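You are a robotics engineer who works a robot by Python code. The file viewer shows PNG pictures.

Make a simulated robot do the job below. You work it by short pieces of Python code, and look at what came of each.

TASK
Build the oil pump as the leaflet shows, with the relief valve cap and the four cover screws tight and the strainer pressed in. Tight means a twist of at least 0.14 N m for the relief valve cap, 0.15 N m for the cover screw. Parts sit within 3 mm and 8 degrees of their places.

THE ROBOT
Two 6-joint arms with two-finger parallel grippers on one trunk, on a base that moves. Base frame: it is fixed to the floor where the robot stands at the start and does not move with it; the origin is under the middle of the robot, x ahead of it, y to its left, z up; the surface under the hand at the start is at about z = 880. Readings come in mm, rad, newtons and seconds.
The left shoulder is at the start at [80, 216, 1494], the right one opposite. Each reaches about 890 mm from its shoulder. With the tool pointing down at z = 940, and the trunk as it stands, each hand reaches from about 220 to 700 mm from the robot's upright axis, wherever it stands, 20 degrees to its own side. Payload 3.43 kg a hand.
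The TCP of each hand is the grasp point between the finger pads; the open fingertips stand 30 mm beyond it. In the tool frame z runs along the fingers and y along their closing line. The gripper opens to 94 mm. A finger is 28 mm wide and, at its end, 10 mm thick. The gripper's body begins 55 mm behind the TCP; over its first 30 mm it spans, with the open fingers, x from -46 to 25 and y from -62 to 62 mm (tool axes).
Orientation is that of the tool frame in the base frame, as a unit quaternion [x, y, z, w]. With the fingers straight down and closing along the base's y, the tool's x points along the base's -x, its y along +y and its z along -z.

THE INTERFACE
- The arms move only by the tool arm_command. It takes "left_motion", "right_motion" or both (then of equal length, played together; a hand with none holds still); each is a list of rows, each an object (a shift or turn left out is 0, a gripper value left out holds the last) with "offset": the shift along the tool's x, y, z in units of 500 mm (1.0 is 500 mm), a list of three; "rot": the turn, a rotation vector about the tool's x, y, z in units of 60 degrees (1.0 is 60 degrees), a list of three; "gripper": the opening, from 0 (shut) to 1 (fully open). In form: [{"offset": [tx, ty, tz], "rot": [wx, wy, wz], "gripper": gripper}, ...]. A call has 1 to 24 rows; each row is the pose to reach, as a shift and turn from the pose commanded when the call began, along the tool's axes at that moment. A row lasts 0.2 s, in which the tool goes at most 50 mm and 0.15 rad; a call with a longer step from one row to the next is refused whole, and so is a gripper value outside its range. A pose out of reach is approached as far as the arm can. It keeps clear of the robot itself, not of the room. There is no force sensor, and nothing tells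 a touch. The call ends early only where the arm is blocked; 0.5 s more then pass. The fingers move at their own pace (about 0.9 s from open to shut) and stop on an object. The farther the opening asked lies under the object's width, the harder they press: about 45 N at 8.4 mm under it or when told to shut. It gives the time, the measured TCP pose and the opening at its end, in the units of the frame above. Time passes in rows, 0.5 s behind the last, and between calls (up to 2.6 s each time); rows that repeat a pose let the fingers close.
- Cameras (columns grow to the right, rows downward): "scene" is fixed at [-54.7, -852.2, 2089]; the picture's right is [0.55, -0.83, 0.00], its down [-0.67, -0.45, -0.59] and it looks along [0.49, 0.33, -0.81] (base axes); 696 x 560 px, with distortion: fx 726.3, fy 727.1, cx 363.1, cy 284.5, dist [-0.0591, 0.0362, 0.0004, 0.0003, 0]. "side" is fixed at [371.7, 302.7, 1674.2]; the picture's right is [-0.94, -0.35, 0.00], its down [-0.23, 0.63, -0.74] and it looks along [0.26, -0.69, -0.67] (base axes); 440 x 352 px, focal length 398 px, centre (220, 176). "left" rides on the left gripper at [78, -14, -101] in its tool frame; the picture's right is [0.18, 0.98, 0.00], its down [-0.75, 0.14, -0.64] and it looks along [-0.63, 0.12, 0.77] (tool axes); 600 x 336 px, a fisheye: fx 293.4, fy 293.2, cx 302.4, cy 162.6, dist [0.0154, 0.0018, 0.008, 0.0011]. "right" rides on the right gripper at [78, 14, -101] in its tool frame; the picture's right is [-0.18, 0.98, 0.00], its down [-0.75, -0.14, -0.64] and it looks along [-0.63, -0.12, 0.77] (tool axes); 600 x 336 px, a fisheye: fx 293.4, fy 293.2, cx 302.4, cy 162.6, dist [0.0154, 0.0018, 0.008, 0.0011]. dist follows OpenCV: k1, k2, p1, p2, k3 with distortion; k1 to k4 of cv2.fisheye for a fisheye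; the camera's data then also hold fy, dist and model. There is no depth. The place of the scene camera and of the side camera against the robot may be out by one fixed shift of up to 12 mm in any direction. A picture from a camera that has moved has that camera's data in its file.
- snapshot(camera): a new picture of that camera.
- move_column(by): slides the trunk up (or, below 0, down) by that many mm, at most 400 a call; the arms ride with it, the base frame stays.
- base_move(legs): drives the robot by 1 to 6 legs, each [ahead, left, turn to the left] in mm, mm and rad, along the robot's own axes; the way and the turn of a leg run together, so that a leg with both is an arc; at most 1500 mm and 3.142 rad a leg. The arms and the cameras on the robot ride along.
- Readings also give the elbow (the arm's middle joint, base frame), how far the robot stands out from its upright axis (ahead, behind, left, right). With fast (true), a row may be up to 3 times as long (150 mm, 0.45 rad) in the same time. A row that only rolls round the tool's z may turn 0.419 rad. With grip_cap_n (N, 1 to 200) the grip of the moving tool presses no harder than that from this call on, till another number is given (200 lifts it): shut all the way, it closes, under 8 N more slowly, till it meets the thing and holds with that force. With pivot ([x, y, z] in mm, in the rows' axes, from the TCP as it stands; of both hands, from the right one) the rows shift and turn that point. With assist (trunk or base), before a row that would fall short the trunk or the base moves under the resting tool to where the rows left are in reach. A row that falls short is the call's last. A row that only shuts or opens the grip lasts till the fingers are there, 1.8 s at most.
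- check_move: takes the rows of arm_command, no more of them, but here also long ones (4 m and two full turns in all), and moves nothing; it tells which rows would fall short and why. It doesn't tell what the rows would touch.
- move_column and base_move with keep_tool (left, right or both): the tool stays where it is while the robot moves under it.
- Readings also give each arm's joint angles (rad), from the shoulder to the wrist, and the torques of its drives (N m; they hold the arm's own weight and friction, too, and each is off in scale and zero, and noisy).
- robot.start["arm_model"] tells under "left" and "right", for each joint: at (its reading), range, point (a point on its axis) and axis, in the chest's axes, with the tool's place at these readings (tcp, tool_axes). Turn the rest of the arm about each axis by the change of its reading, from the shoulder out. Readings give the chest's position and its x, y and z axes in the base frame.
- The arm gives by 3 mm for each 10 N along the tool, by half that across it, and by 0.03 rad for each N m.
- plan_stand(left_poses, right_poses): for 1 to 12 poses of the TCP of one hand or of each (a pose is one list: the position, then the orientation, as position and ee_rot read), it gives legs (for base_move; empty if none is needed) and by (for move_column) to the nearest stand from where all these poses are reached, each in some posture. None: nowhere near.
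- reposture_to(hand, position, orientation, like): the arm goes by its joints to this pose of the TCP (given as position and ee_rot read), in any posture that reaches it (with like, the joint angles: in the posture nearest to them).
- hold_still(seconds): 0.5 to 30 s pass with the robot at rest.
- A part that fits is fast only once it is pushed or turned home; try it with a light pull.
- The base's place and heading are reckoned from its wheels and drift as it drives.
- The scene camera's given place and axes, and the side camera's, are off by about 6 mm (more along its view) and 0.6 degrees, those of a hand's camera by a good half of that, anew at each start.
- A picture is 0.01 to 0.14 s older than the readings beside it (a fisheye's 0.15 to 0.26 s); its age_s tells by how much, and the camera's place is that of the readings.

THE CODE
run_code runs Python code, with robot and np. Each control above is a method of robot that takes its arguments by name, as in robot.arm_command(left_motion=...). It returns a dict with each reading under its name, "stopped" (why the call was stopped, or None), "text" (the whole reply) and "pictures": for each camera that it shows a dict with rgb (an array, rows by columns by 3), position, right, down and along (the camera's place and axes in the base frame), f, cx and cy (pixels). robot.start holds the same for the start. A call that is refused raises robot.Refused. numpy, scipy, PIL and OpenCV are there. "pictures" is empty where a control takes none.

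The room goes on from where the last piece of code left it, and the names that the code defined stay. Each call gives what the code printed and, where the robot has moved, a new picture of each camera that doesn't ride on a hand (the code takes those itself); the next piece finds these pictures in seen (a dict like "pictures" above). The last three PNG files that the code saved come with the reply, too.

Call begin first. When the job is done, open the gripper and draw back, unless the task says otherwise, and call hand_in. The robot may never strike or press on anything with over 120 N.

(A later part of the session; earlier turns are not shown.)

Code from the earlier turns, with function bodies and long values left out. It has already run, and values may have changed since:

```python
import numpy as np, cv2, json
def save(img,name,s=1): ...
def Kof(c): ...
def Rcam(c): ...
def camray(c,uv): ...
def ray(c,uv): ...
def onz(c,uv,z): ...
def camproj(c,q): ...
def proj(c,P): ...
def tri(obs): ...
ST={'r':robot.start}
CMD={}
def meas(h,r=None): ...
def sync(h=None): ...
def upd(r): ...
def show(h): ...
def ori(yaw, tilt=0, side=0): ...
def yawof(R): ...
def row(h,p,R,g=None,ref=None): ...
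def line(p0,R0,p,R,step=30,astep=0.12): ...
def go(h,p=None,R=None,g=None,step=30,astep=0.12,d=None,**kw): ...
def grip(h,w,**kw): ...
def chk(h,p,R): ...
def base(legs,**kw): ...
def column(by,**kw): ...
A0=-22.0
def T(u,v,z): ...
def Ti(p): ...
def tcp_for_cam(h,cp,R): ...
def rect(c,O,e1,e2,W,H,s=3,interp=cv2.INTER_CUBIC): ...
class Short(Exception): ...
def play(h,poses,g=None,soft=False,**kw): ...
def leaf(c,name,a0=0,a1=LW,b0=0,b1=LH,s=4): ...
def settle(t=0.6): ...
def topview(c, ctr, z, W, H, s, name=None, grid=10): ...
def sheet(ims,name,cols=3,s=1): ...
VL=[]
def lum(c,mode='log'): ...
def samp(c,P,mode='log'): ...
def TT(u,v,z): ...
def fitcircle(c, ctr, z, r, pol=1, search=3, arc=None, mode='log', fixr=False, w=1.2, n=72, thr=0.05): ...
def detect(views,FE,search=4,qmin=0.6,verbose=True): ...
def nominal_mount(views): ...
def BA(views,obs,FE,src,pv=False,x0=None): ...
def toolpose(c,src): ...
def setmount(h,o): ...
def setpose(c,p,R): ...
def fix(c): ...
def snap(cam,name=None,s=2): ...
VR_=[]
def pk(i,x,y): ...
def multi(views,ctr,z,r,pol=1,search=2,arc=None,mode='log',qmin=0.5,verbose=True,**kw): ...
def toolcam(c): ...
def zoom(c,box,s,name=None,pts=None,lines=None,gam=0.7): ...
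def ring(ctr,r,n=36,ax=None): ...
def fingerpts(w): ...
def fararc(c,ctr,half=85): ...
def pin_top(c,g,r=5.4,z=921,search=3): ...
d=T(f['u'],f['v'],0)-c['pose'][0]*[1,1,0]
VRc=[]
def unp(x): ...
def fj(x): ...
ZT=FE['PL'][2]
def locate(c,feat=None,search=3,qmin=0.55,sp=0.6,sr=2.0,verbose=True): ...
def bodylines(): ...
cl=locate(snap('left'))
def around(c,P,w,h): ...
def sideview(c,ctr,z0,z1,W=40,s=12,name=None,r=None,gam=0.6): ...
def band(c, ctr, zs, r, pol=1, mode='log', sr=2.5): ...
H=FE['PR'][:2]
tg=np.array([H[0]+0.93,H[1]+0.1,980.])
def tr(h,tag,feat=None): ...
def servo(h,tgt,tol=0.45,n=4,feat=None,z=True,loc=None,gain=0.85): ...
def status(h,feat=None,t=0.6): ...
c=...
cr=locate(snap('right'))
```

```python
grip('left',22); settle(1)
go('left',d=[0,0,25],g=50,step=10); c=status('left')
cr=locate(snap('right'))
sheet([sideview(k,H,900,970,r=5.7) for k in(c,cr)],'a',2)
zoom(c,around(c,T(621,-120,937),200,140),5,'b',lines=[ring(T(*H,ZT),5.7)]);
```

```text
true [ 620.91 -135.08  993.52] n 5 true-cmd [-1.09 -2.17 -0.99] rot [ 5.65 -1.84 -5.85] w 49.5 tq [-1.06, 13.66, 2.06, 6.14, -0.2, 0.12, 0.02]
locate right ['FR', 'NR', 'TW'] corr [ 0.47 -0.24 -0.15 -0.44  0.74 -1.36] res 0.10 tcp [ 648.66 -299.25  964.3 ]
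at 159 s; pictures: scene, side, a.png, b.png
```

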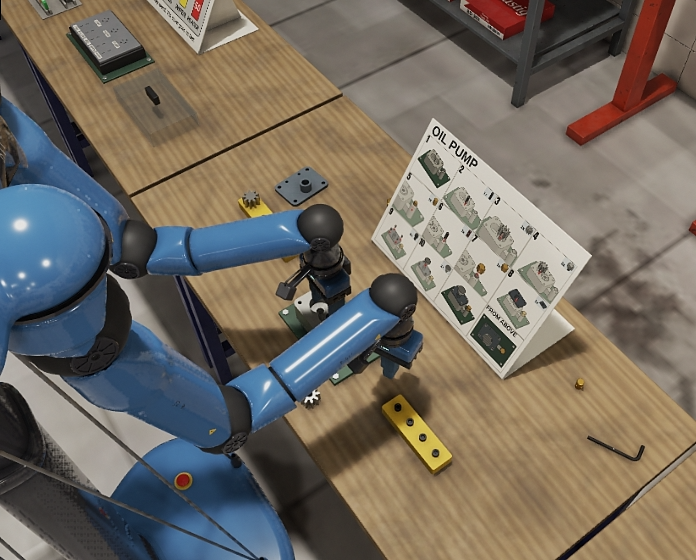

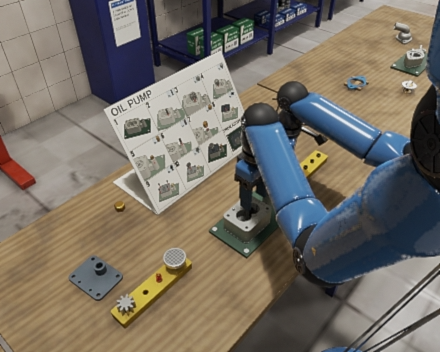

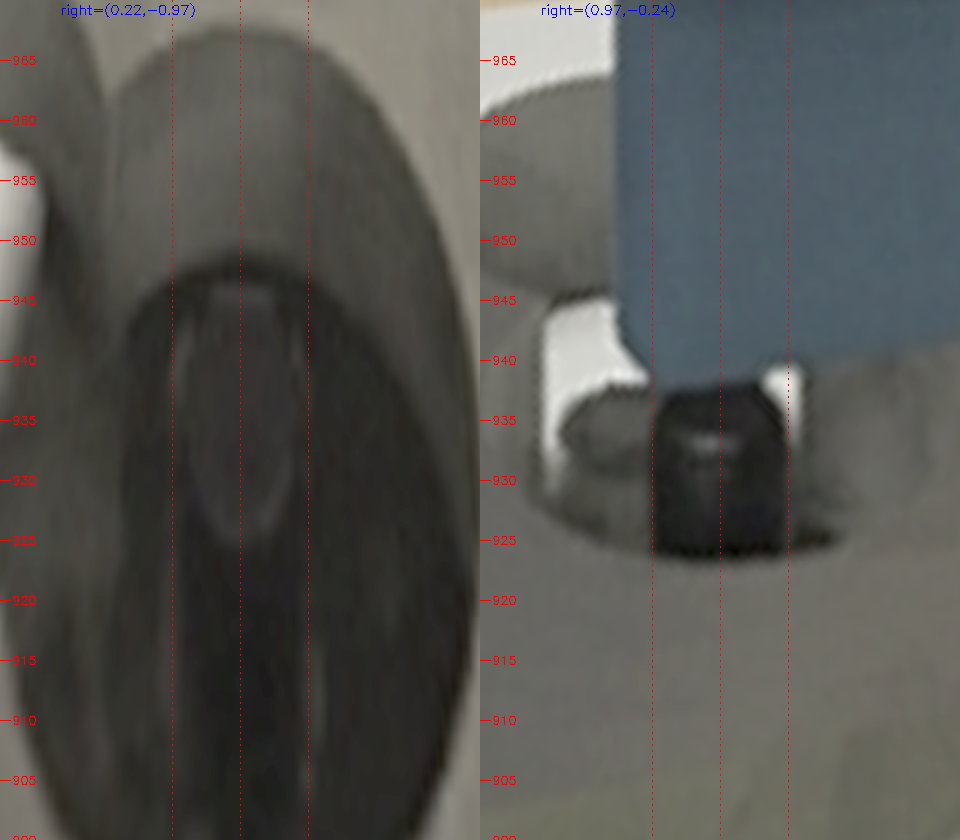

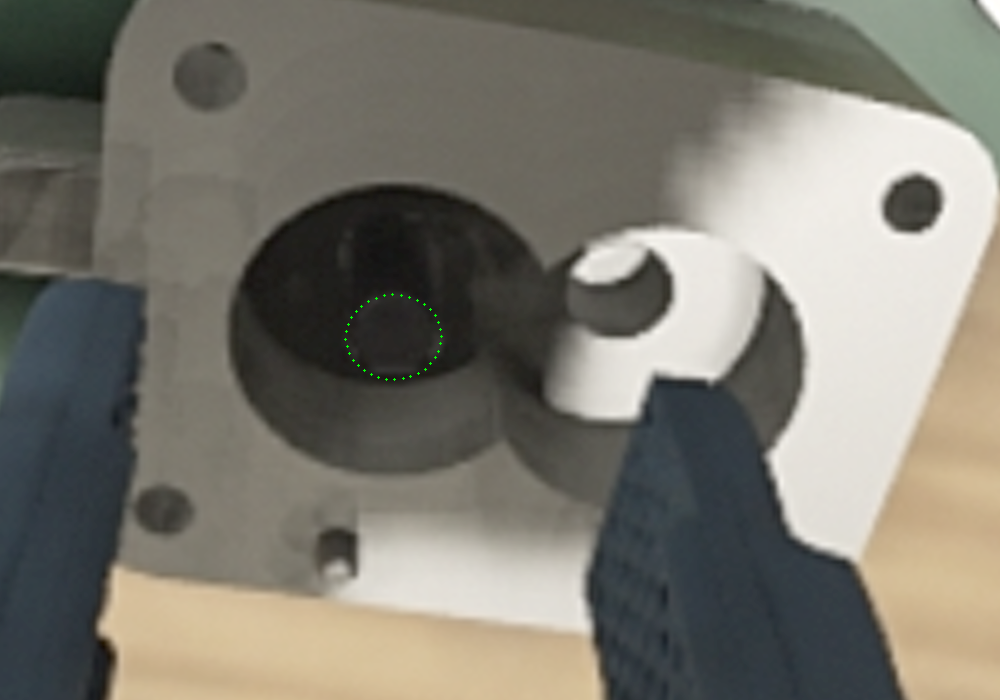

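```python
grip('left',0)
go('left',d=T(*(np.array([H[0],H[1],972])-Ti(c['pose'][0]))),step=8); c=servo('left',[H[0],H[1],971],tol=0.8)
for i in range(3):
    go('left',d=[0,0,-3],step=1.5); c=status('left')
go('left',d=[0,0,45],step=15); c=status('left')
cr=locate(snap('right'))
sideview(cr,H,900,970,r=5.7,name='a');
go('left',T(640,120,1020),g=60,step=40)
IDL=np.array([509.5,-238,904.])
go('right',d=[0,0,30]); go('right',T(530,-240,985),ori(A0),g=70); settle()
g1=snap('right'); go('right',T(515,-238,965),ori(A0+40)); settle(); g2=snap('right')
sheet([topview(k,IDL[:2],904,60,60,10) for k in(g1,g2)],'b',2)
print(multi([g1,g2,VL[3],VL[5],VL[7],VRc[5]],IDL,904,6.2,search=3))
```

```text
servo n 7 err [-2.   -0.61 -1.38]
 servo n 7 err [ 0.62 -0.   -0.97]
 true [ 621.63 -132.31  968.7 ] n 7 true-cmd [ 0.68 -1.25 -0.11] rot [ 6.07  0.39 -6.76] w 0.2 tq [-1.92, 13.51, 1.82, 6.39, -0.22, 0.08, 0.01]
 true [ 622.14 -131.79  966.78] n 7 true-cmd [ 1.19 -0.73  0.96] rot [ 6.2   0.28 -6.75] w 0.2 tq [-1.73, 13.28, 1.15, 6.72, -0.12, -0.05, 0.04]
 true [ 622.07 -131.37  966.71] n 7 true-cmd [ 1.13 -0.31  3.89] rot [ 2.93 -3.68 -6.99] w 0.2 tq [-1.83, 9.68, 2.05, 3.35, -0.1, 0.1, 0.06]
 true [ 622.49 -131.42 1008.11] n 7 true-cmd [ 1.55 -0.36  0.3 ] rot [ 5.38  0.87 -6.41] w 0.2 tq [-1.54, 13.93, 1.72, 6.52, -0.16, 0.04, -0.02]
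locate right ['FL', 'FR', 'NR', 'PL', 'TW'] corr [ 0.6  -0.04  0.05 -0.    0.68 -2.27] res 0.13 tcp [ 648.44 -299.39  964.3 ]
   0 508.52 -235.74 r6.08 q1.00
   1 509.32 -237.21 r6.21 q1.00
   2 510.23 -237.84 r6.16 q0.90
   3 509.67 -236.65 r6.10 q0.96
   4 509.79 -237.29 r5.93 q0.61
   5 509.98 -236.49 r6.13 q0.86
 -> [ 509.5  -237.11  903.43] r 6.14 maxres 1.9
(array([ 509.5 , -237.11,  903.43]), np.float64(6.135914955712424))
at 176 s; pictures: scene, side, a.png, b.png
```

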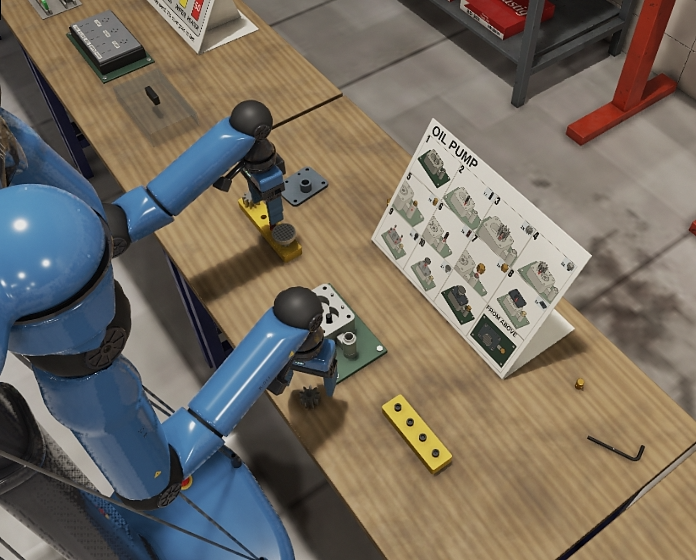

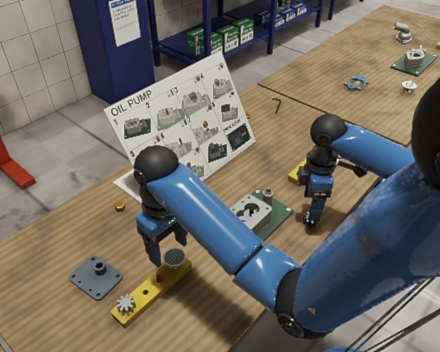

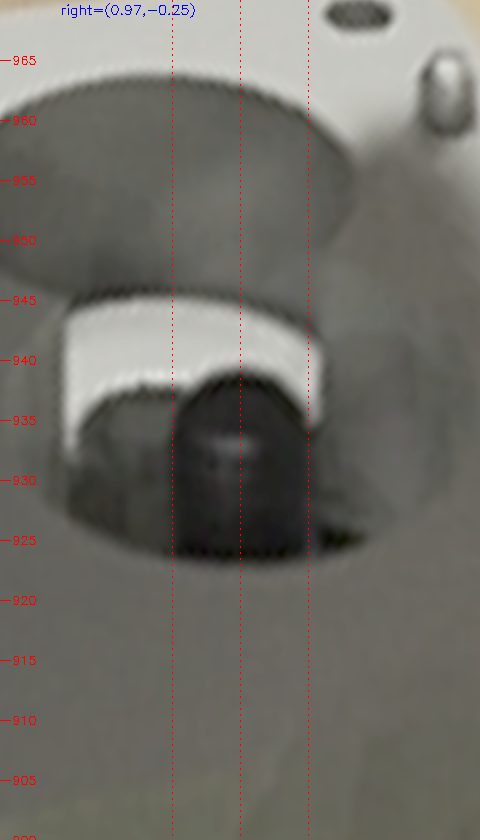

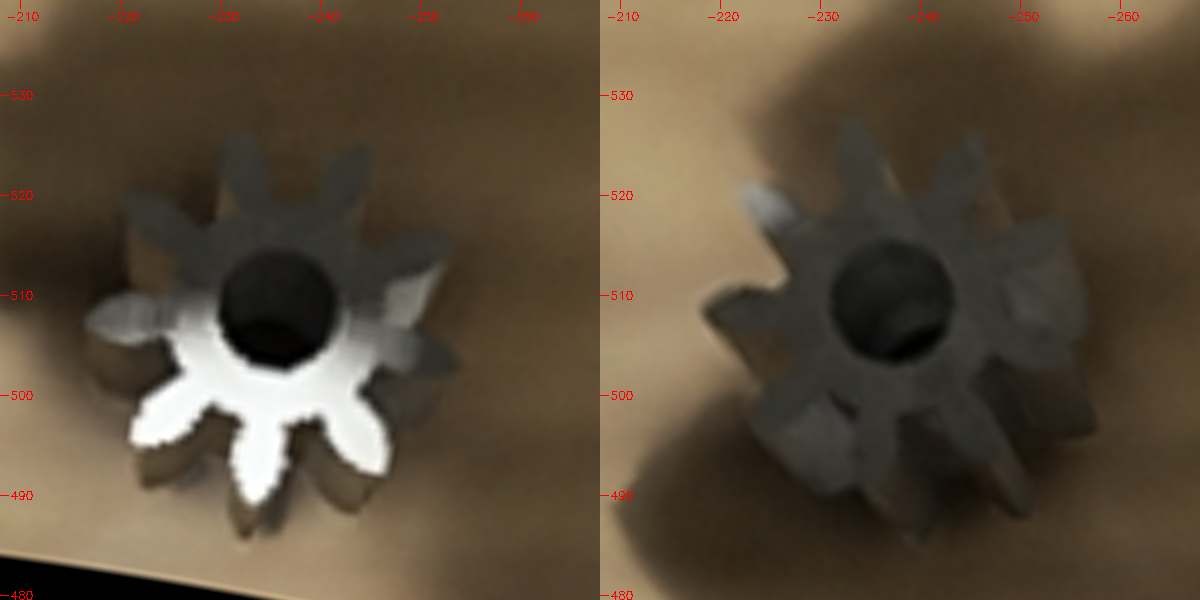

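```python
def gear_outline():
    prof=np.array([(11.0,2.15),(12,2.3),(13,2.5),(14,2.6),(15,2.5),(16,2.2),(17,1.75),(18,1.2),(18.9,0.55)])
    pts=[];nr=[]
    for k in range(9):
        Rk=np.array([[np.cos(k*2*np.pi/9),-np.sin(k*2*np.pi/9)],[np.sin(k*2*np.pi/9),np.cos(k*2*np.pi/9)]])
        for sg in(-1,1):
            q=prof*[1,sg]; t=np.gradient(q,axis=0); n=np.c_[-t[:,1],t[:,0]]*sg; n/=np.linalg.norm(n,axis=1)[:,None]
            pts+=list(q[1:]@Rk.T); nr+=list(n[1:]@Rk.T)
        for a in(17,23):
            a=np.radians(a); d=np.array([np.cos(a),np.sin(a)]); pts.append(Rk@d*11.0); nr.append(Rk@d)
        pts.append(Rk@[19.0,0]); nr.append(Rk@[1.,0])
    return np.array(pts),np.array(nr)
GP,GN=gear_outline()
def gearpts(u,v,ph,z):
    a=np.radians(ph);Rk=np.array([[np.cos(a),-np.sin(a)],[np.sin(a),np.cos(a)]]); q=GP@Rk.T; return TT(u+q[:,0],v+q[:,1],z)
from scipy.optimize import minimize
def fitgear(c,ctr,z,ph=None,search=2.0,dph=6,pol=1):
    def score(u,v,ph):
        a=np.radians(ph);Rk=np.array([[np.cos(a),-np.sin(a)],[np.sin(a),np.cos(a)]]); q=GP@Rk.T;n=GN@Rk.T
        u=np.atleast_1d(u)[:,None];v=np.atleast_1d(v)[:,None]
        d=samp(c,TT(u+q[:,0]-.5*n[:,0],v+q[:,1]-.5*n[:,1],z),'blue')-samp(c,TT(u+q[:,0]+.5*n[:,0],v+q[:,1]+.5*n[:,1],z),'blue')
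        d=np.nan_to_num(d); d=np.abs(d) if pol==0 else np.where(d>0,d,-0.5*d)
        return np.sqrt(d+0.03).mean(1)
    g=np.arange(-search,search+.01,0.5);U,V=np.meshgrid(ctr[0]+g,ctr[1]+g);U=U.ravel();V=V.ravel();best=(-1,)
    for p_ in (np.arange(0,40,2.) if ph is None else np.arange(ph-dph,ph+dph+.1,1.5)):
        s=score(U,V,p_);k=s.argmax()
        if s[k]>best[0]: best=(s[k],U[k],V[k],p_)
    s=minimize(lambda x:-score(x[0],x[1],x[2]*3)[0],[best[1],best[2],best[3]/3],method='Nelder-Mead',options=dict(initial_simplex=np.array([best[1],best[2],best[3]/3])+np.r_[np.zeros((1,3)),np.eye(3)*.3],xatol=.01,fatol=1e-5))
    return dict(u=s.x[0],v=s.x[1],ph=s.x[2]*3,score=-s.fun,uv=proj(c,T(s.x[0],s.x[1],z)))
for k in (g1,g2,VL[3],VL[5]): print(fitgear(k,(509.3,-236.8),903.4))
for k in VR_[1:4]: print(fitgear(k,(655.8,236),923.3))
ZI=903.4
go('right',T(509.5,-237,950),ori(A0+2.5),g=56); settle(); c=snap('right')
f=fitcircle(c,(509.5,-237),ZI,6.14,1,3); fg=fitgear(c,(f['u'],f['v']),ZI); print(f,fg,Ti(c['pose'][0]))
d=T(f['u'],f['v']+0.55,923.5)-c['pose'][0]; go('right',d=d,step=8); settle(); c=snap('right')
f=fitcircle(c,(509.5,-237),ZI,6.14,1,3); fg=fitgear(c,(f['u'],f['v']),ZI); print(f,fg,Ti(c['pose'][0]),yawof(c['pose'][1])-A0)
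zoom(c,(200,40,400,200),5,'b',lines=[gearpts(fg['u'],fg['v'],fg['ph'],ZI)]);
```

```text
{'u': np.float64(508.4260431586292), 'v': np.float64(-235.6075126382538), 'ph': np.float64(13.169098579298874), 'score': np.float64(0.6383838636763179), 'uv': array([302.32,  43.94])}
{'u': np.float64(509.4298954001015), 'v': np.float64(-237.08087528205772), 'ph': np.float64(13.023620023154226), 'score': np.float64(0.4091087721600024), 'uv': array([307.13,  80.44])}
{'u': np.float64(509.80322027454883), 'v': np.float64(-238.0588054382731), 'ph': np.float64(13.043706575268914), 'score': np.float64(0.582015278406809), 'uv': array([491.42, 110.8 ])}
{'u': np.float64(509.5758863896271), 'v': np.float64(-237.11087585595834), 'ph': np.float64(12.816499676880575), 'score': np.float64(0.7494021761644272), 'uv': array([99.97, 65.28])}
{'u': np.float64(656.1898632605348), 'v': np.float64(235.9239649266469), 'ph': np.float64(31.279809550227927), 'score': np.float64(0.5382359380169482), 'uv': array([339.48, 114.83])}
{'u': np.float64(655.977412446326), 'v': np.float64(236.76166631947055), 'ph': np.float64(30.57581857878971), 'score': np.float64(0.5532951225514751), 'uv': array([336.36, 182.57])}
{'u': np.float64(656.7313126021529), 'v': np.float64(235.36934410151315), 'ph': np.float64(31.026825241253754), 'score': np.float64(0.7642557894677598), 'uv': array([349.77,  51.76])}
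Traceback (most recent call last):
  File "code29", line 35, in <module>
    f=fitcircle(c,(509.5,-237),ZI,6.14,1,3); fg=fitgear(c,(f['u'],f['v']),ZI); print(f,fg,Ti(c['pose'][0]))
                                                           ~^^^^^
TypeError: 'NoneType' object is not subscriptable
at 178 s; pictures: scene, side
```

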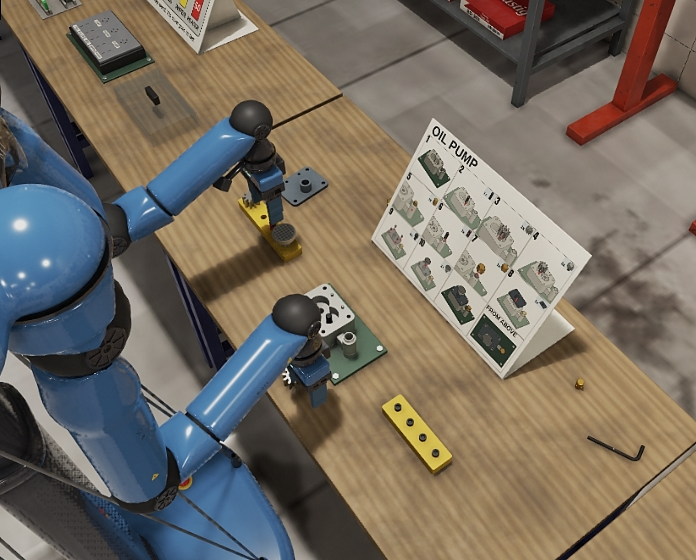

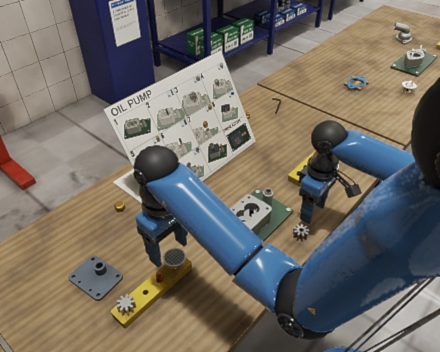

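```python
show('right'); print(ST['r']['text']); print(CMD['right'][0],Ti(CMD['right'][0]))
save(c['rgb'],'r.png',2)
sheet([zoom(seen['scene'],(250,330,370,440),6,gam=1),zoom(seen['side'],(270,175,350,255),8,gam=1)],'a',2)
```

```text
right t 178.4 p [ 382.7 -410.1  949. ] z-axis [-0.  0. -1.] yaw -19.2 w 55.9 q [-0.286, -0.187, 0.0, 1.943, 0.002, -1.759, 0.237] err [-0.92  0.5  -1.  ]
time_s: 178.4
left_position: [640.6, -129.0, 1021.3]
left_ee_rot: [0.193, 0.981, -0.001, 0.001]
left_width: 59.9
left_joint angles: [0.019, 0.175, 0.0, 1.77, 0.002, -1.943, -0.023]
left_joint torques: [-1.38, 11.6, 1.49, 6.5, -0.18, 0.03, -0.04]
left_elbow: [350.2, -16.3, 1145.1]
right_position: [382.7, -410.1, 949.0]
right_ee_rot: [0.167, 0.986, 0.0, -0.002]
right_width: 55.9
right_joint angles: [-0.286, -0.187, 0.0, 1.943, 0.002, -1.759, 0.237]
right_joint torques: [-0.55, 6.19, 0.78, 7.62, 0.17, -0.07, -0.06]
right_elbow: [66.5, -380.1, 1134.5]
trunk travel left (down, up): [-827.0, 13.0]
robot x, y, heading: [105.6, -156.1, -0.381]
stands out: [535.0, 369.0, 357.0, 348.0]
chest position: [104.7, -151.4, 1496.4]
chest axes: [[0.9269, -0.3752, -0.0002], [0.3752, 0.9269, 0.0], [0.0001, -0.0001, 1.0]]
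[ 383.62 -410.6   950.  ] [ 509.5 -237.   950. ]
at 178 s; pictures: r.png, a.png
```

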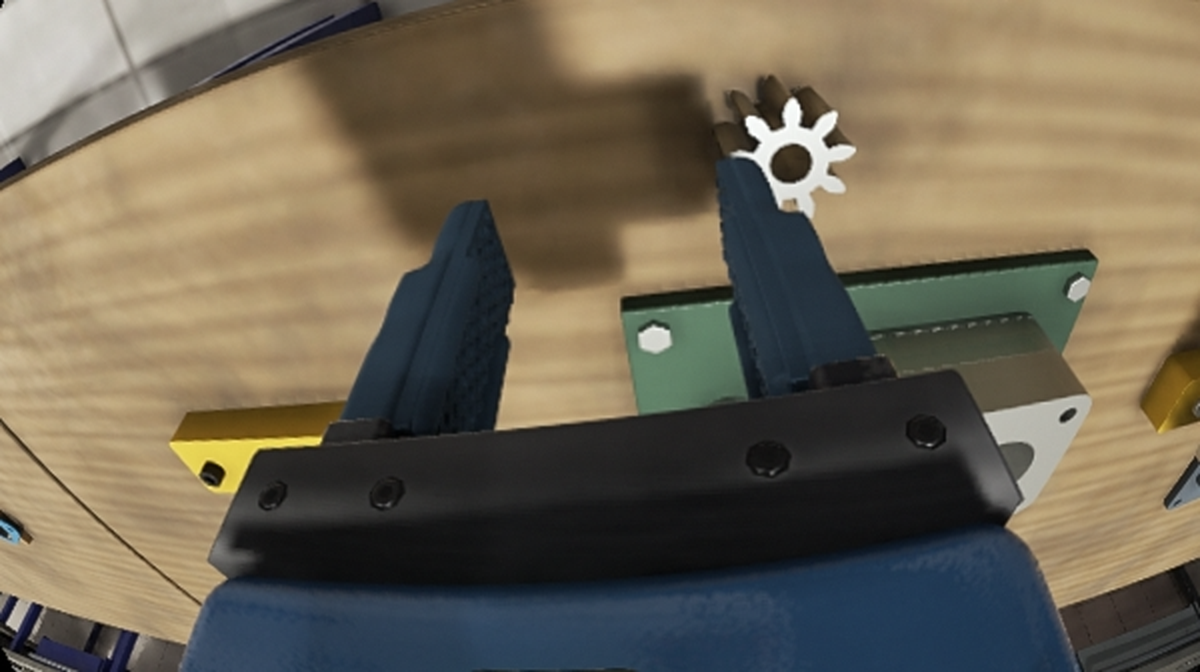

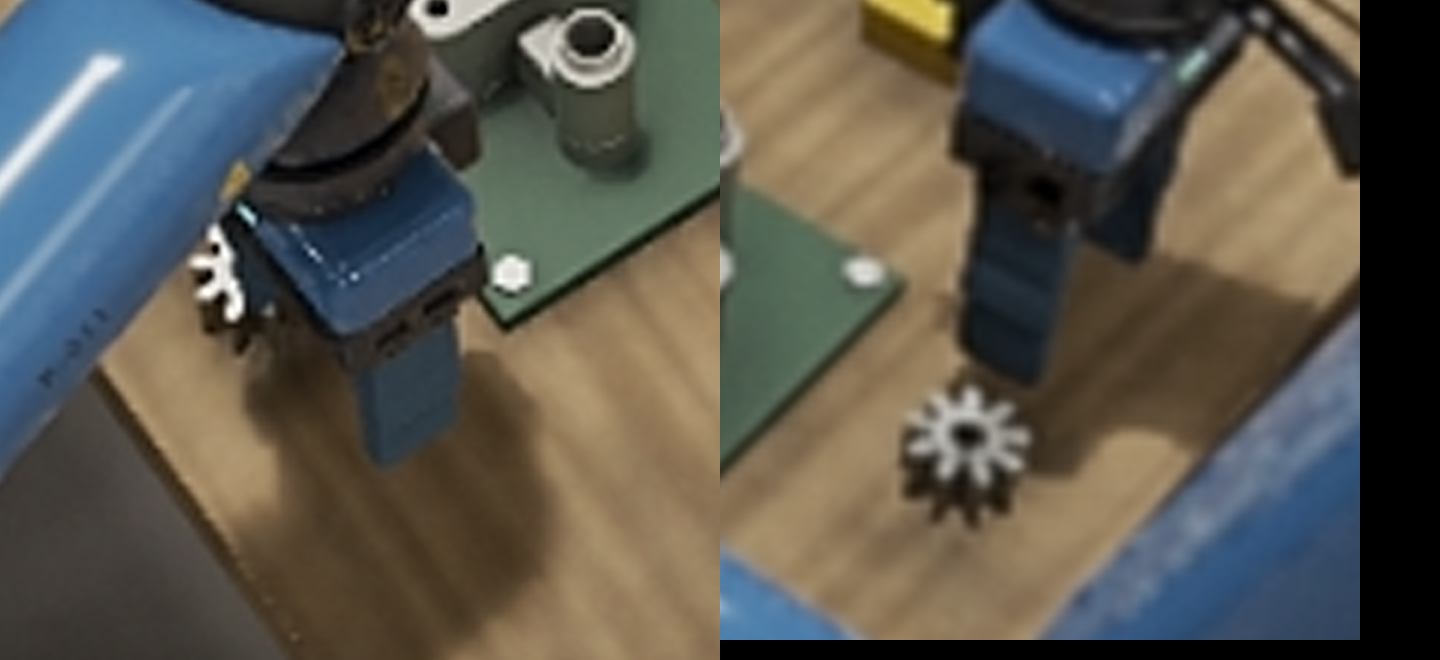

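```python
g=Ti(onz(c,(395.5,80.5),ZI)); print(g)
go('right',T(g[0],g[1],955),ori(A0),g=60); settle(); c=snap('right')
f=fitcircle(c,g,ZI,6.14,1,4); fg=fitgear(c,(f['u'],f['v']),ZI); print(f,fg,Ti(c['pose'][0]))
zoom(c,(200,20,400,200),5,'b',lines=[gearpts(fg['u'],fg['v'],fg['ph'],ZI)]);
```

```text
[ 502.64 -184.58  903.4 ]
{'u': np.float64(503.76212976612845), 'v': np.float64(-184.66984855151492), 'r': np.float64(6.189024479278422), 'q': np.float64(1.0), 'z': 903.4, 'uv': array([303.01,  98.5 ])} {'u': np.float64(503.82189048631227), 'v': np.float64(-184.67237086467003), 'ph': np.float64(19.6423314763232), 'score': np.float64(0.6392518195836332), 'uv': array([303.02,  98.59])} [ 502.38 -183.8   952.78]
at 180 s; pictures: scene, side, b.png
```

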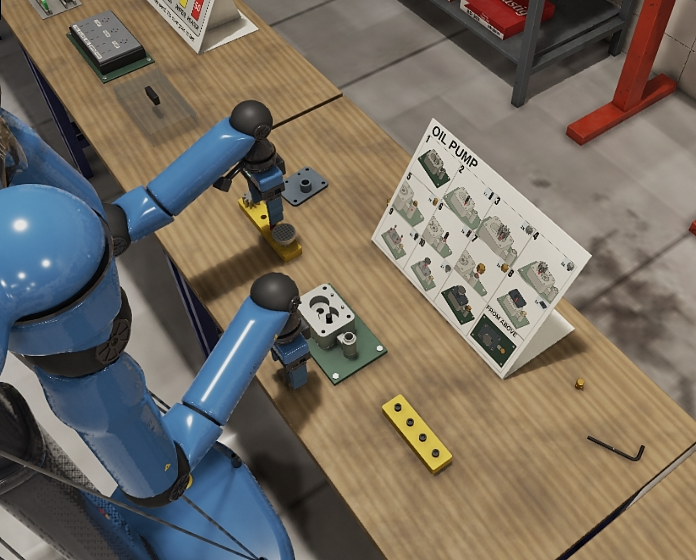

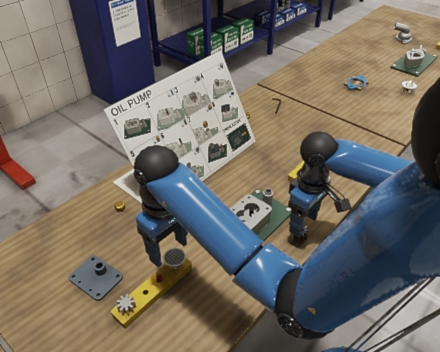

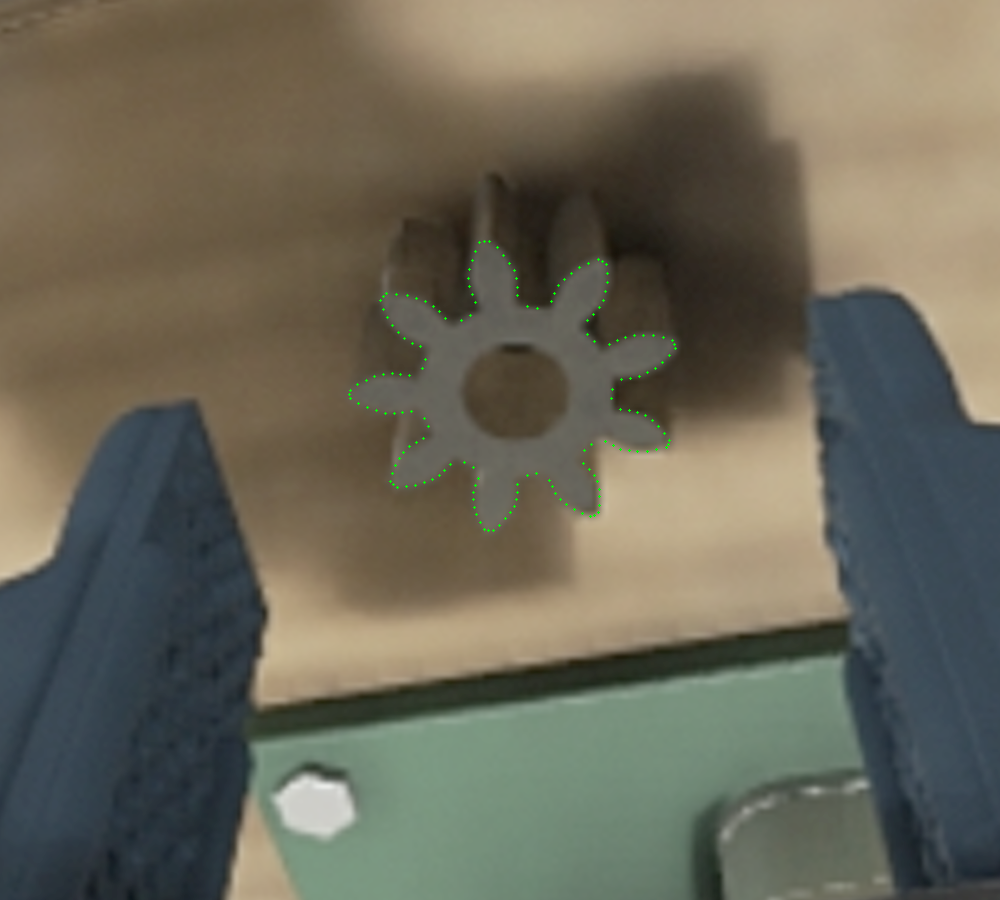

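```python
d=T(f['u'],f['v']+0.55,923.5)-c['pose'][0]; go('right',d=d,R=ori(A0+9.4),step=8); settle(); c=snap('right')
f=fitcircle(c,(503.8,-184.7),ZI,6.14,1,3); fg=fitgear(c,(f['u'],f['v']),ZI); print(f,fg,Ti(c['pose'][0]),yawof(c['pose'][1])-A0)
p,R=c['pose']; gt=R.inv().apply(T(f['u'],f['v'],ZI)-p); print('in tool',gt)
assert np.hypot(*gt[:2])<2.5
print(grip('right',0,grip_cap_n=30)); settle(); c=snap('right')
f=fitcircle(c,(503.8,-184.7),ZI,6.14,1,3); p,R=c['pose']; gt=R.inv().apply(T(f['u'],f['v'],ZI)-p); print('in tool',gt,f)
go('right',d=[0,0,10],step=5); go('right',d=[0,0,68],step=20); settle(); c=snap('right'); show('right')
p,R=c['pose']; w=Ti(p+R.apply(gt)); f=fitcircle(c,w,w[2],6.14,1,2); fg=fitgear(c,(f['u'],f['v']),w[2]); gt=R.inv().apply(T(f['u'],f['v'],w[2])-p); print('in tool',gt,f,fg['ph']-(yawof(R)-A0))
zoom(c,(200,20,400,200),5,'b',lines=[gearpts(fg['u'],fg['v'],fg['ph'],w[2]),gearpts(fg['u'],fg['v'],fg['ph'],w[2]-23.6)]);
```

```text
{'u': np.float64(504.06907319879133), 'v': np.float64(-184.60997121613633), 'r': np.float64(6.17945354078115), 'q': np.float64(1.0), 'z': 903.4, 'uv': array([300.88, 120.3 ])} {'u': np.float64(504.0241620305064), 'v': np.float64(-184.6185967915356), 'ph': np.float64(19.6697887271337), 'score': np.float64(0.7708829881247325), 'uv': array([300.86, 120.22])} [ 504.65 -183.39  925.5 ] 9.535102132056622
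in tool [ 0.78 -1.18 22.1 ]
36.5
in tool [ 0.28 -0.25 21.51] {'u': np.float64(504.5378210368489), 'v': np.float64(-183.45020513654038), 'r': np.float64(6.2084142218842056), 'q': np.float64(1.0), 'z': 903.4, 'uv': array([302.93, 121.5 ])}
right t 187.4 p [ 397.3 -358.5 1002. ] z-axis [ 0.  0. -1.] yaw -12.4 w 36.5 q [-0.461, -0.127, 0.0, 2.054, 0.003, -1.927, 0.295] err [-0.76  1.74 -1.72]
in tool [ 0.28 -0.24 21.51] {'u': np.float64(502.6686925633129), 'v': np.float64(-183.34872820854252), 'r': np.float64(6.207340014538502), 'q': np.float64(1.0), 'z': np.float64(980.9016571993941), 'uv': array([302.95, 121.5 ])} 9.863916158656634
at 187 s; pictures: scene, side, b.png
```

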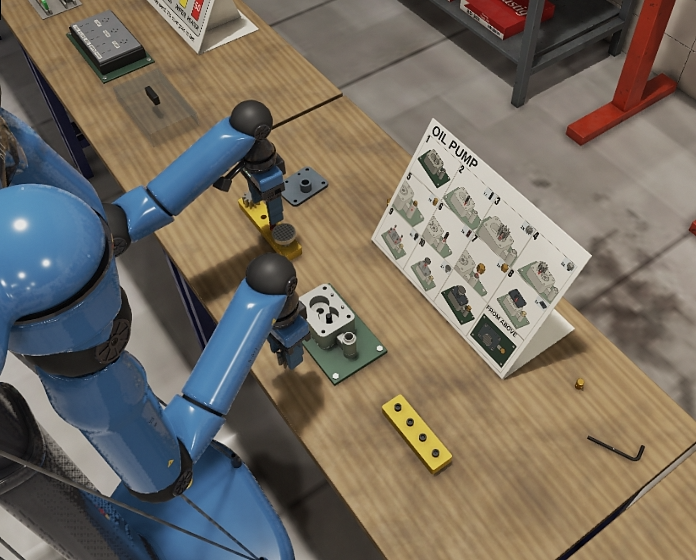

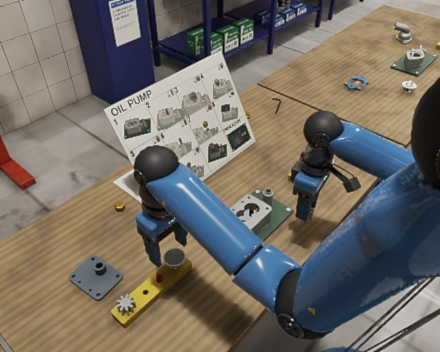

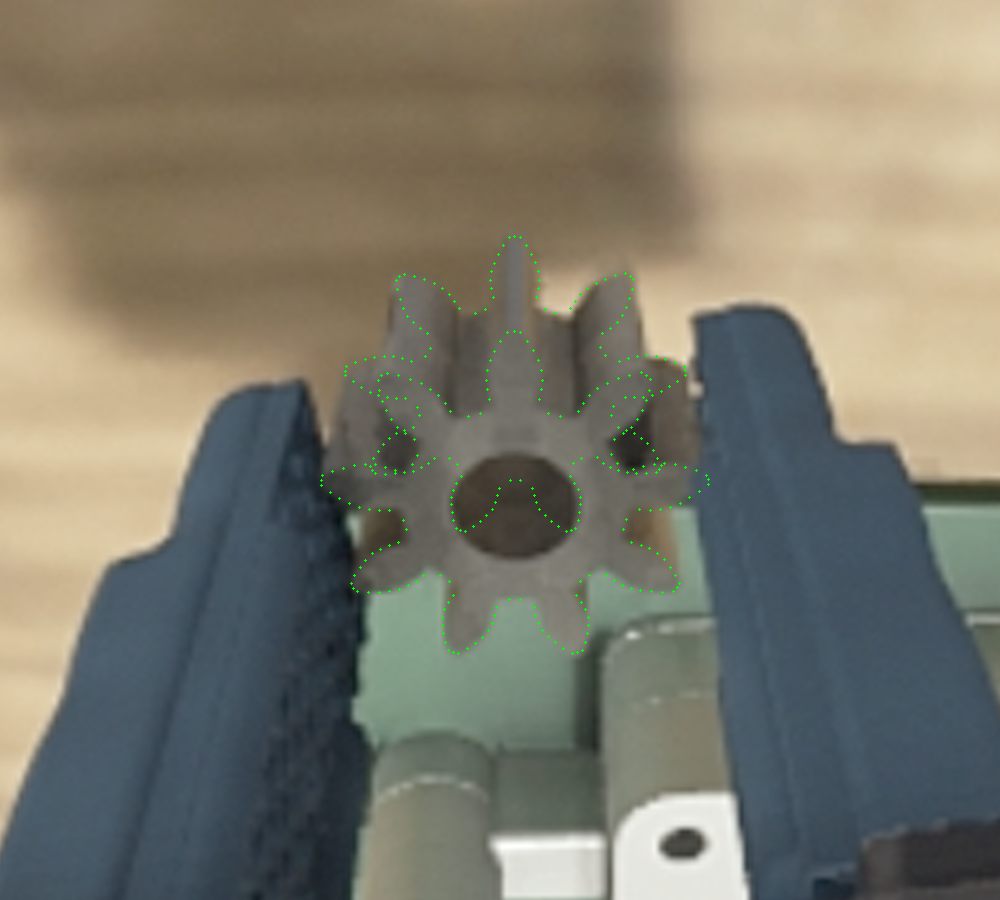

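```python
def tcp_for(pt,pt_tool,R): return np.array(pt,float)-Ti(R.apply(pt_tool))
Rg=ori(A0+1)
gb=gt+[0,0,23.6]
go('right',T(*tcp_for([H[0],H[1],957],gb,Rg)),Rg,step=30)
tg=tcp_for([H[0],H[1],940.5],gb,Rg); go('right',T(*tg),step=8)
c=servo('right',tg,tol=0.35,n=5)
p,R=c['pose']; w=Ti(p+R.apply(gt)); f=fitcircle(c,w,w[2],6.14,1,2); print(f,H,Ti(p+R.apply(gb)),R.as_matrix()[:,2])
zoom(c,(200,20,400,200),5,'b',lines=bodylines());
```

```text
servo n 4 err [ 1.   -0.93 -1.59]
 servo n 5 err [-0.27 -0.45 -0.06]
 servo n 4 err [0.07 0.41 0.79]
 servo n 5 err [-0.27  0.3  -0.66]
 servo n 5 err [-0.52  0.27 -0.09]
{'u': np.float64(622.0204843198577), 'v': np.float64(-132.95012332499144), 'r': np.float64(6.197515125677124), 'q': np.float64(1.0), 'z': np.float64(964.1943381442752), 'uv': array([302.97, 121.5 ])} (np.float64(621.5572846515664), np.float64(-132.7114828769138)) [ 621.95 -132.92  940.59] [-0.  0. -1.]
at 195 s; pictures: scene, side, b.png
```

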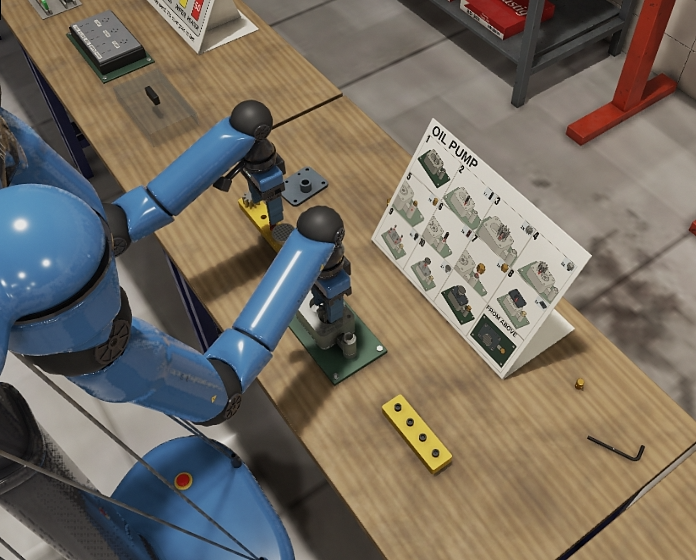

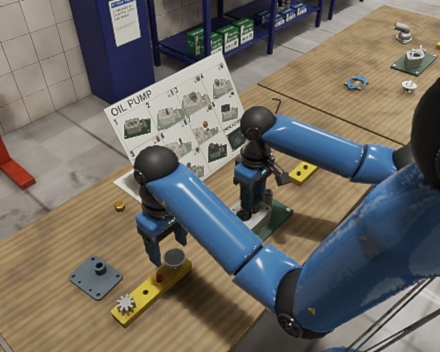

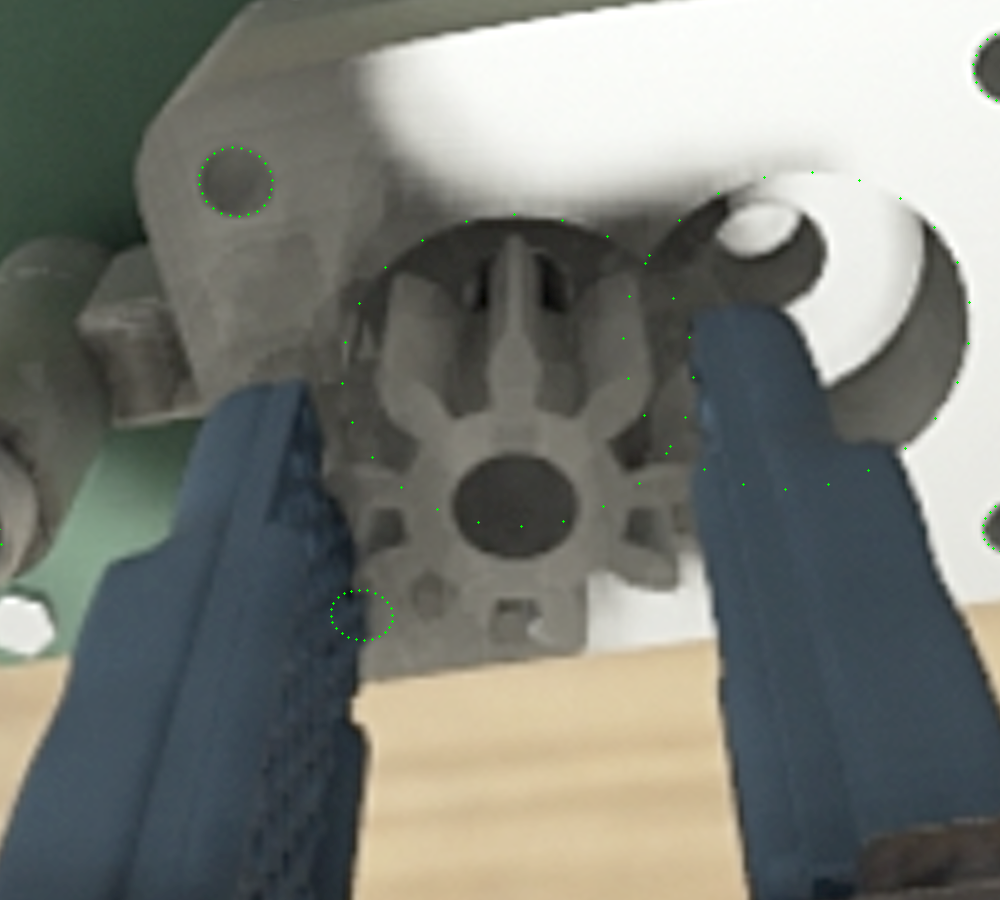

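```python
def descend(h,zend,stepz=2.5,lim=2.0,feat=None,xy=None,gain=0.7):
    c=status(h,feat,0.5); b=(c['pose'][0]-CMD[h][0])[2]
    for i in range(30):
        p=Ti(c['pose'][0]); rem=p[2]-zend
        if rem<0.6: return c,True
        e=np.zeros(2) if xy is None or c['n']<3 else np.clip((np.array(xy)-p[:2])*gain,-.7,.7)
        go(h,d=T(e[0],e[1],-min(stepz,rem)),step=1.3); c=status(h,feat,0.5)
        if (c['pose'][0]-CMD[h][0])[2]-b>lim: print('HELD UP'); return c,False
    return c,False
go('right',d=T(-0.3,0.2,0))
c,ok=descend('right',968.8,lim=2.2)
zoom(c,(200,20,400,200),5,'b',lines=bodylines());
```

```text
true [ 622.12 -132.1   985.48] n 5 true-cmd [0.13 0.75 1.16] rot [1.36 2.47 3.47] w 36.5 tq [-0.72, 13.95, 0.78, 8.06, 0.11, -0.08, 0.02]
 true [ 622.11 -131.43  983.43] n 5 true-cmd [0.12 1.41 1.62] rot [0.9  3.43 3.38] w 36.5 tq [-0.56, 13.75, 0.96, 7.32, 0.08, -0.08, 0.04]
 true [ 622.   -131.8   979.82] n 5 true-cmd [0.   1.04 0.5 ] rot [-0.07  3.13  3.15] w 36.5 tq [-0.84, 14.93, 1.38, 8.17, 0.14, 0.06, 0.05]
 true [ 622.27 -132.03  978.35] n 5 true-cmd [0.28 0.81 1.53] rot [-0.83  2.73  3.51] w 36.5 tq [-0.61, 15.12, 0.94, 8.25, 0.07, 0.07, 0.03]
 true [ 622.2  -132.28  975.25] n 4 true-cmd [0.2  0.56 0.94] rot [0.67 3.39 3.27] w 36.5 tq [-0.66, 13.98, 1.18, 7.72, 0.08, -0.08, -0.05]
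 true [ 622.18 -131.98  972.26] n 5 true-cmd [0.19 0.87 0.45] rot [1.18 3.82 4.04] w 36.5 tq [-0.72, 14.34, 1.39, 8.1, 0.1, -0.06, 0.06]
 true [ 621.87 -132.83  969.27] n 5 true-cmd [-0.12  0.01 -0.05] rot [0.72 2.62 3.68] w 36.5 tq [-0.55, 14.54, 1.36, 8.14, 0.11, -0.1, 0.05]
at 203 s; pictures: scene, side, b.png
```

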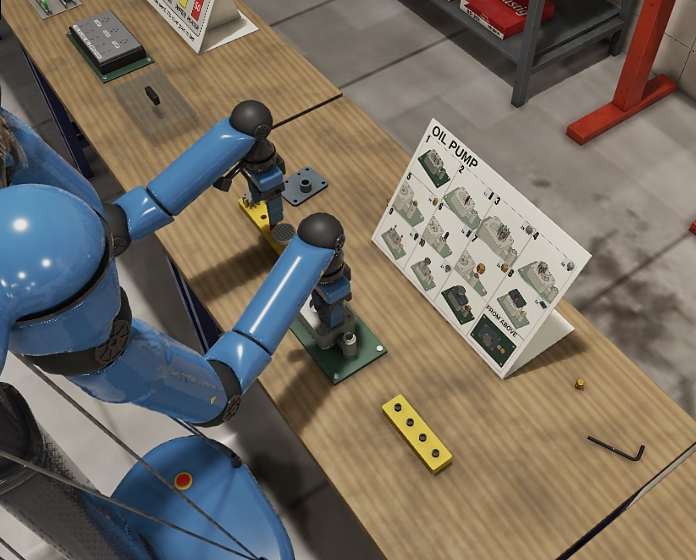

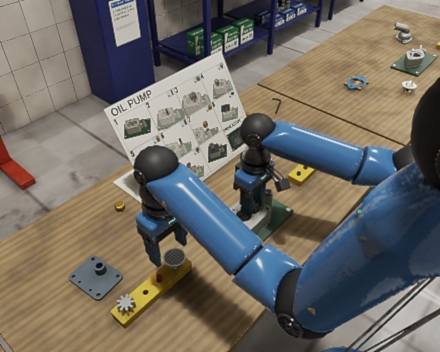

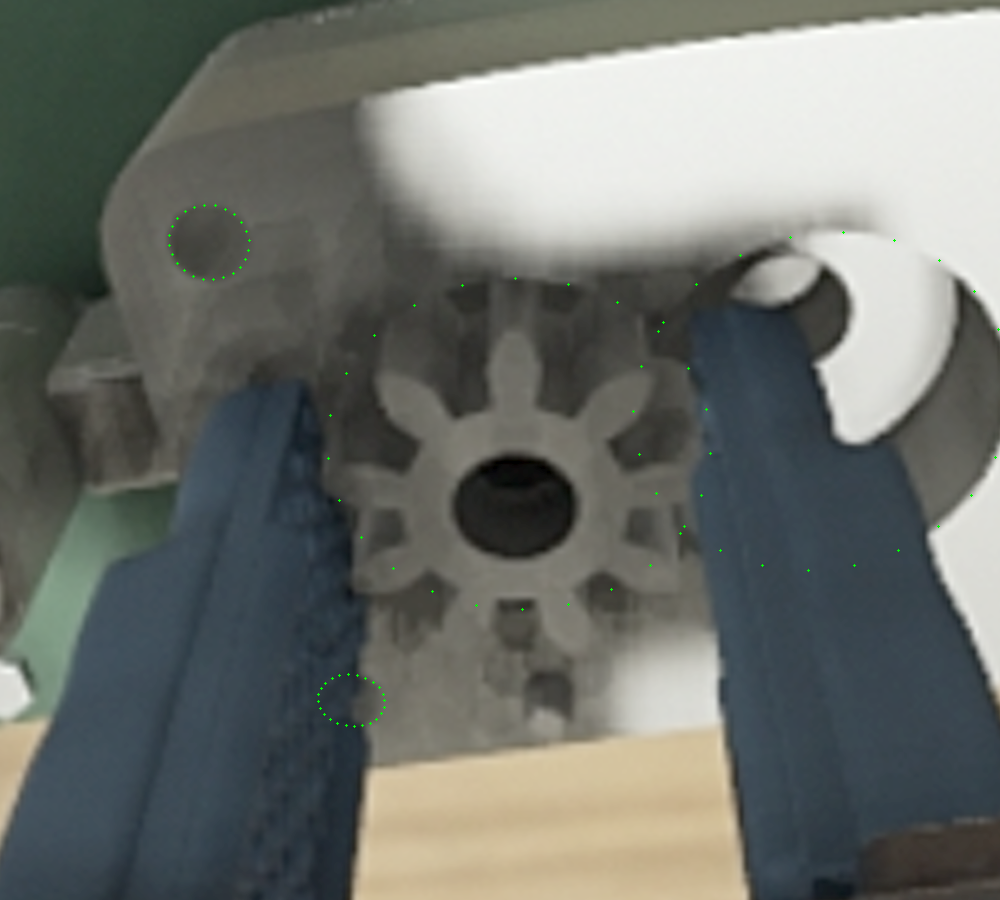

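```python
grip('right',48); settle(0.8)
go('right',d=[0,0,25],step=10); go('right',d=T(-10,0,0),g=80); c=status('right')
fg=fitgear(c,H,ZT-0.6); print(fg)
zoom(c,around(c,T(621,-120,937),200,140),5,'a',lines=[gearpts(fg['u'],fg['v'],fg['ph'],ZT-.6)]);
go('right',d=[0,0,10]); go('right',T(650,-300,1000),ori(A0+25),g=0); go('right',T(650,-300,965))
DG=np.array([656.2,236,923.3])
go('left',T(656,236,1000),ori(A0+1),g=60,step=40);go('left',T(656,236,970)); settle(); c=snap('left')
fd=fitgear(c,DG,DG[2],search=3); print(fd,Ti(c['pose'][0]))
zoom(c,(200,20,400,200),5,'b',lines=[gearpts(fd['u'],fd['v'],fd['ph'],DG[2])]);
```

```text
true [ 611.59 -132.21  994.89] n 5 true-cmd [-0.41  0.64  0.57] rot [2.26 2.64 4.02] w 80.1 tq [-0.9, 13.45, 0.97, 7.64, 0.11, -0.09, 0.06]
{'u': np.float64(621.8010233873815), 'v': np.float64(-132.99200496622046), 'ph': np.float64(12.04133504815955), 'score': np.float64(0.6760972747342056), 'uv': array([304.97, 104.52])}
{'u': np.float64(656.8509241254999), 'v': np.float64(235.87231593280939), 'ph': np.float64(31.36971634935236), 'score': np.float64(0.5822236390819525), 'uv': array([306.52, 100.49])} [656.51 234.68 972.01]
at 213 s; pictures: scene, side, a.png, b.png
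```

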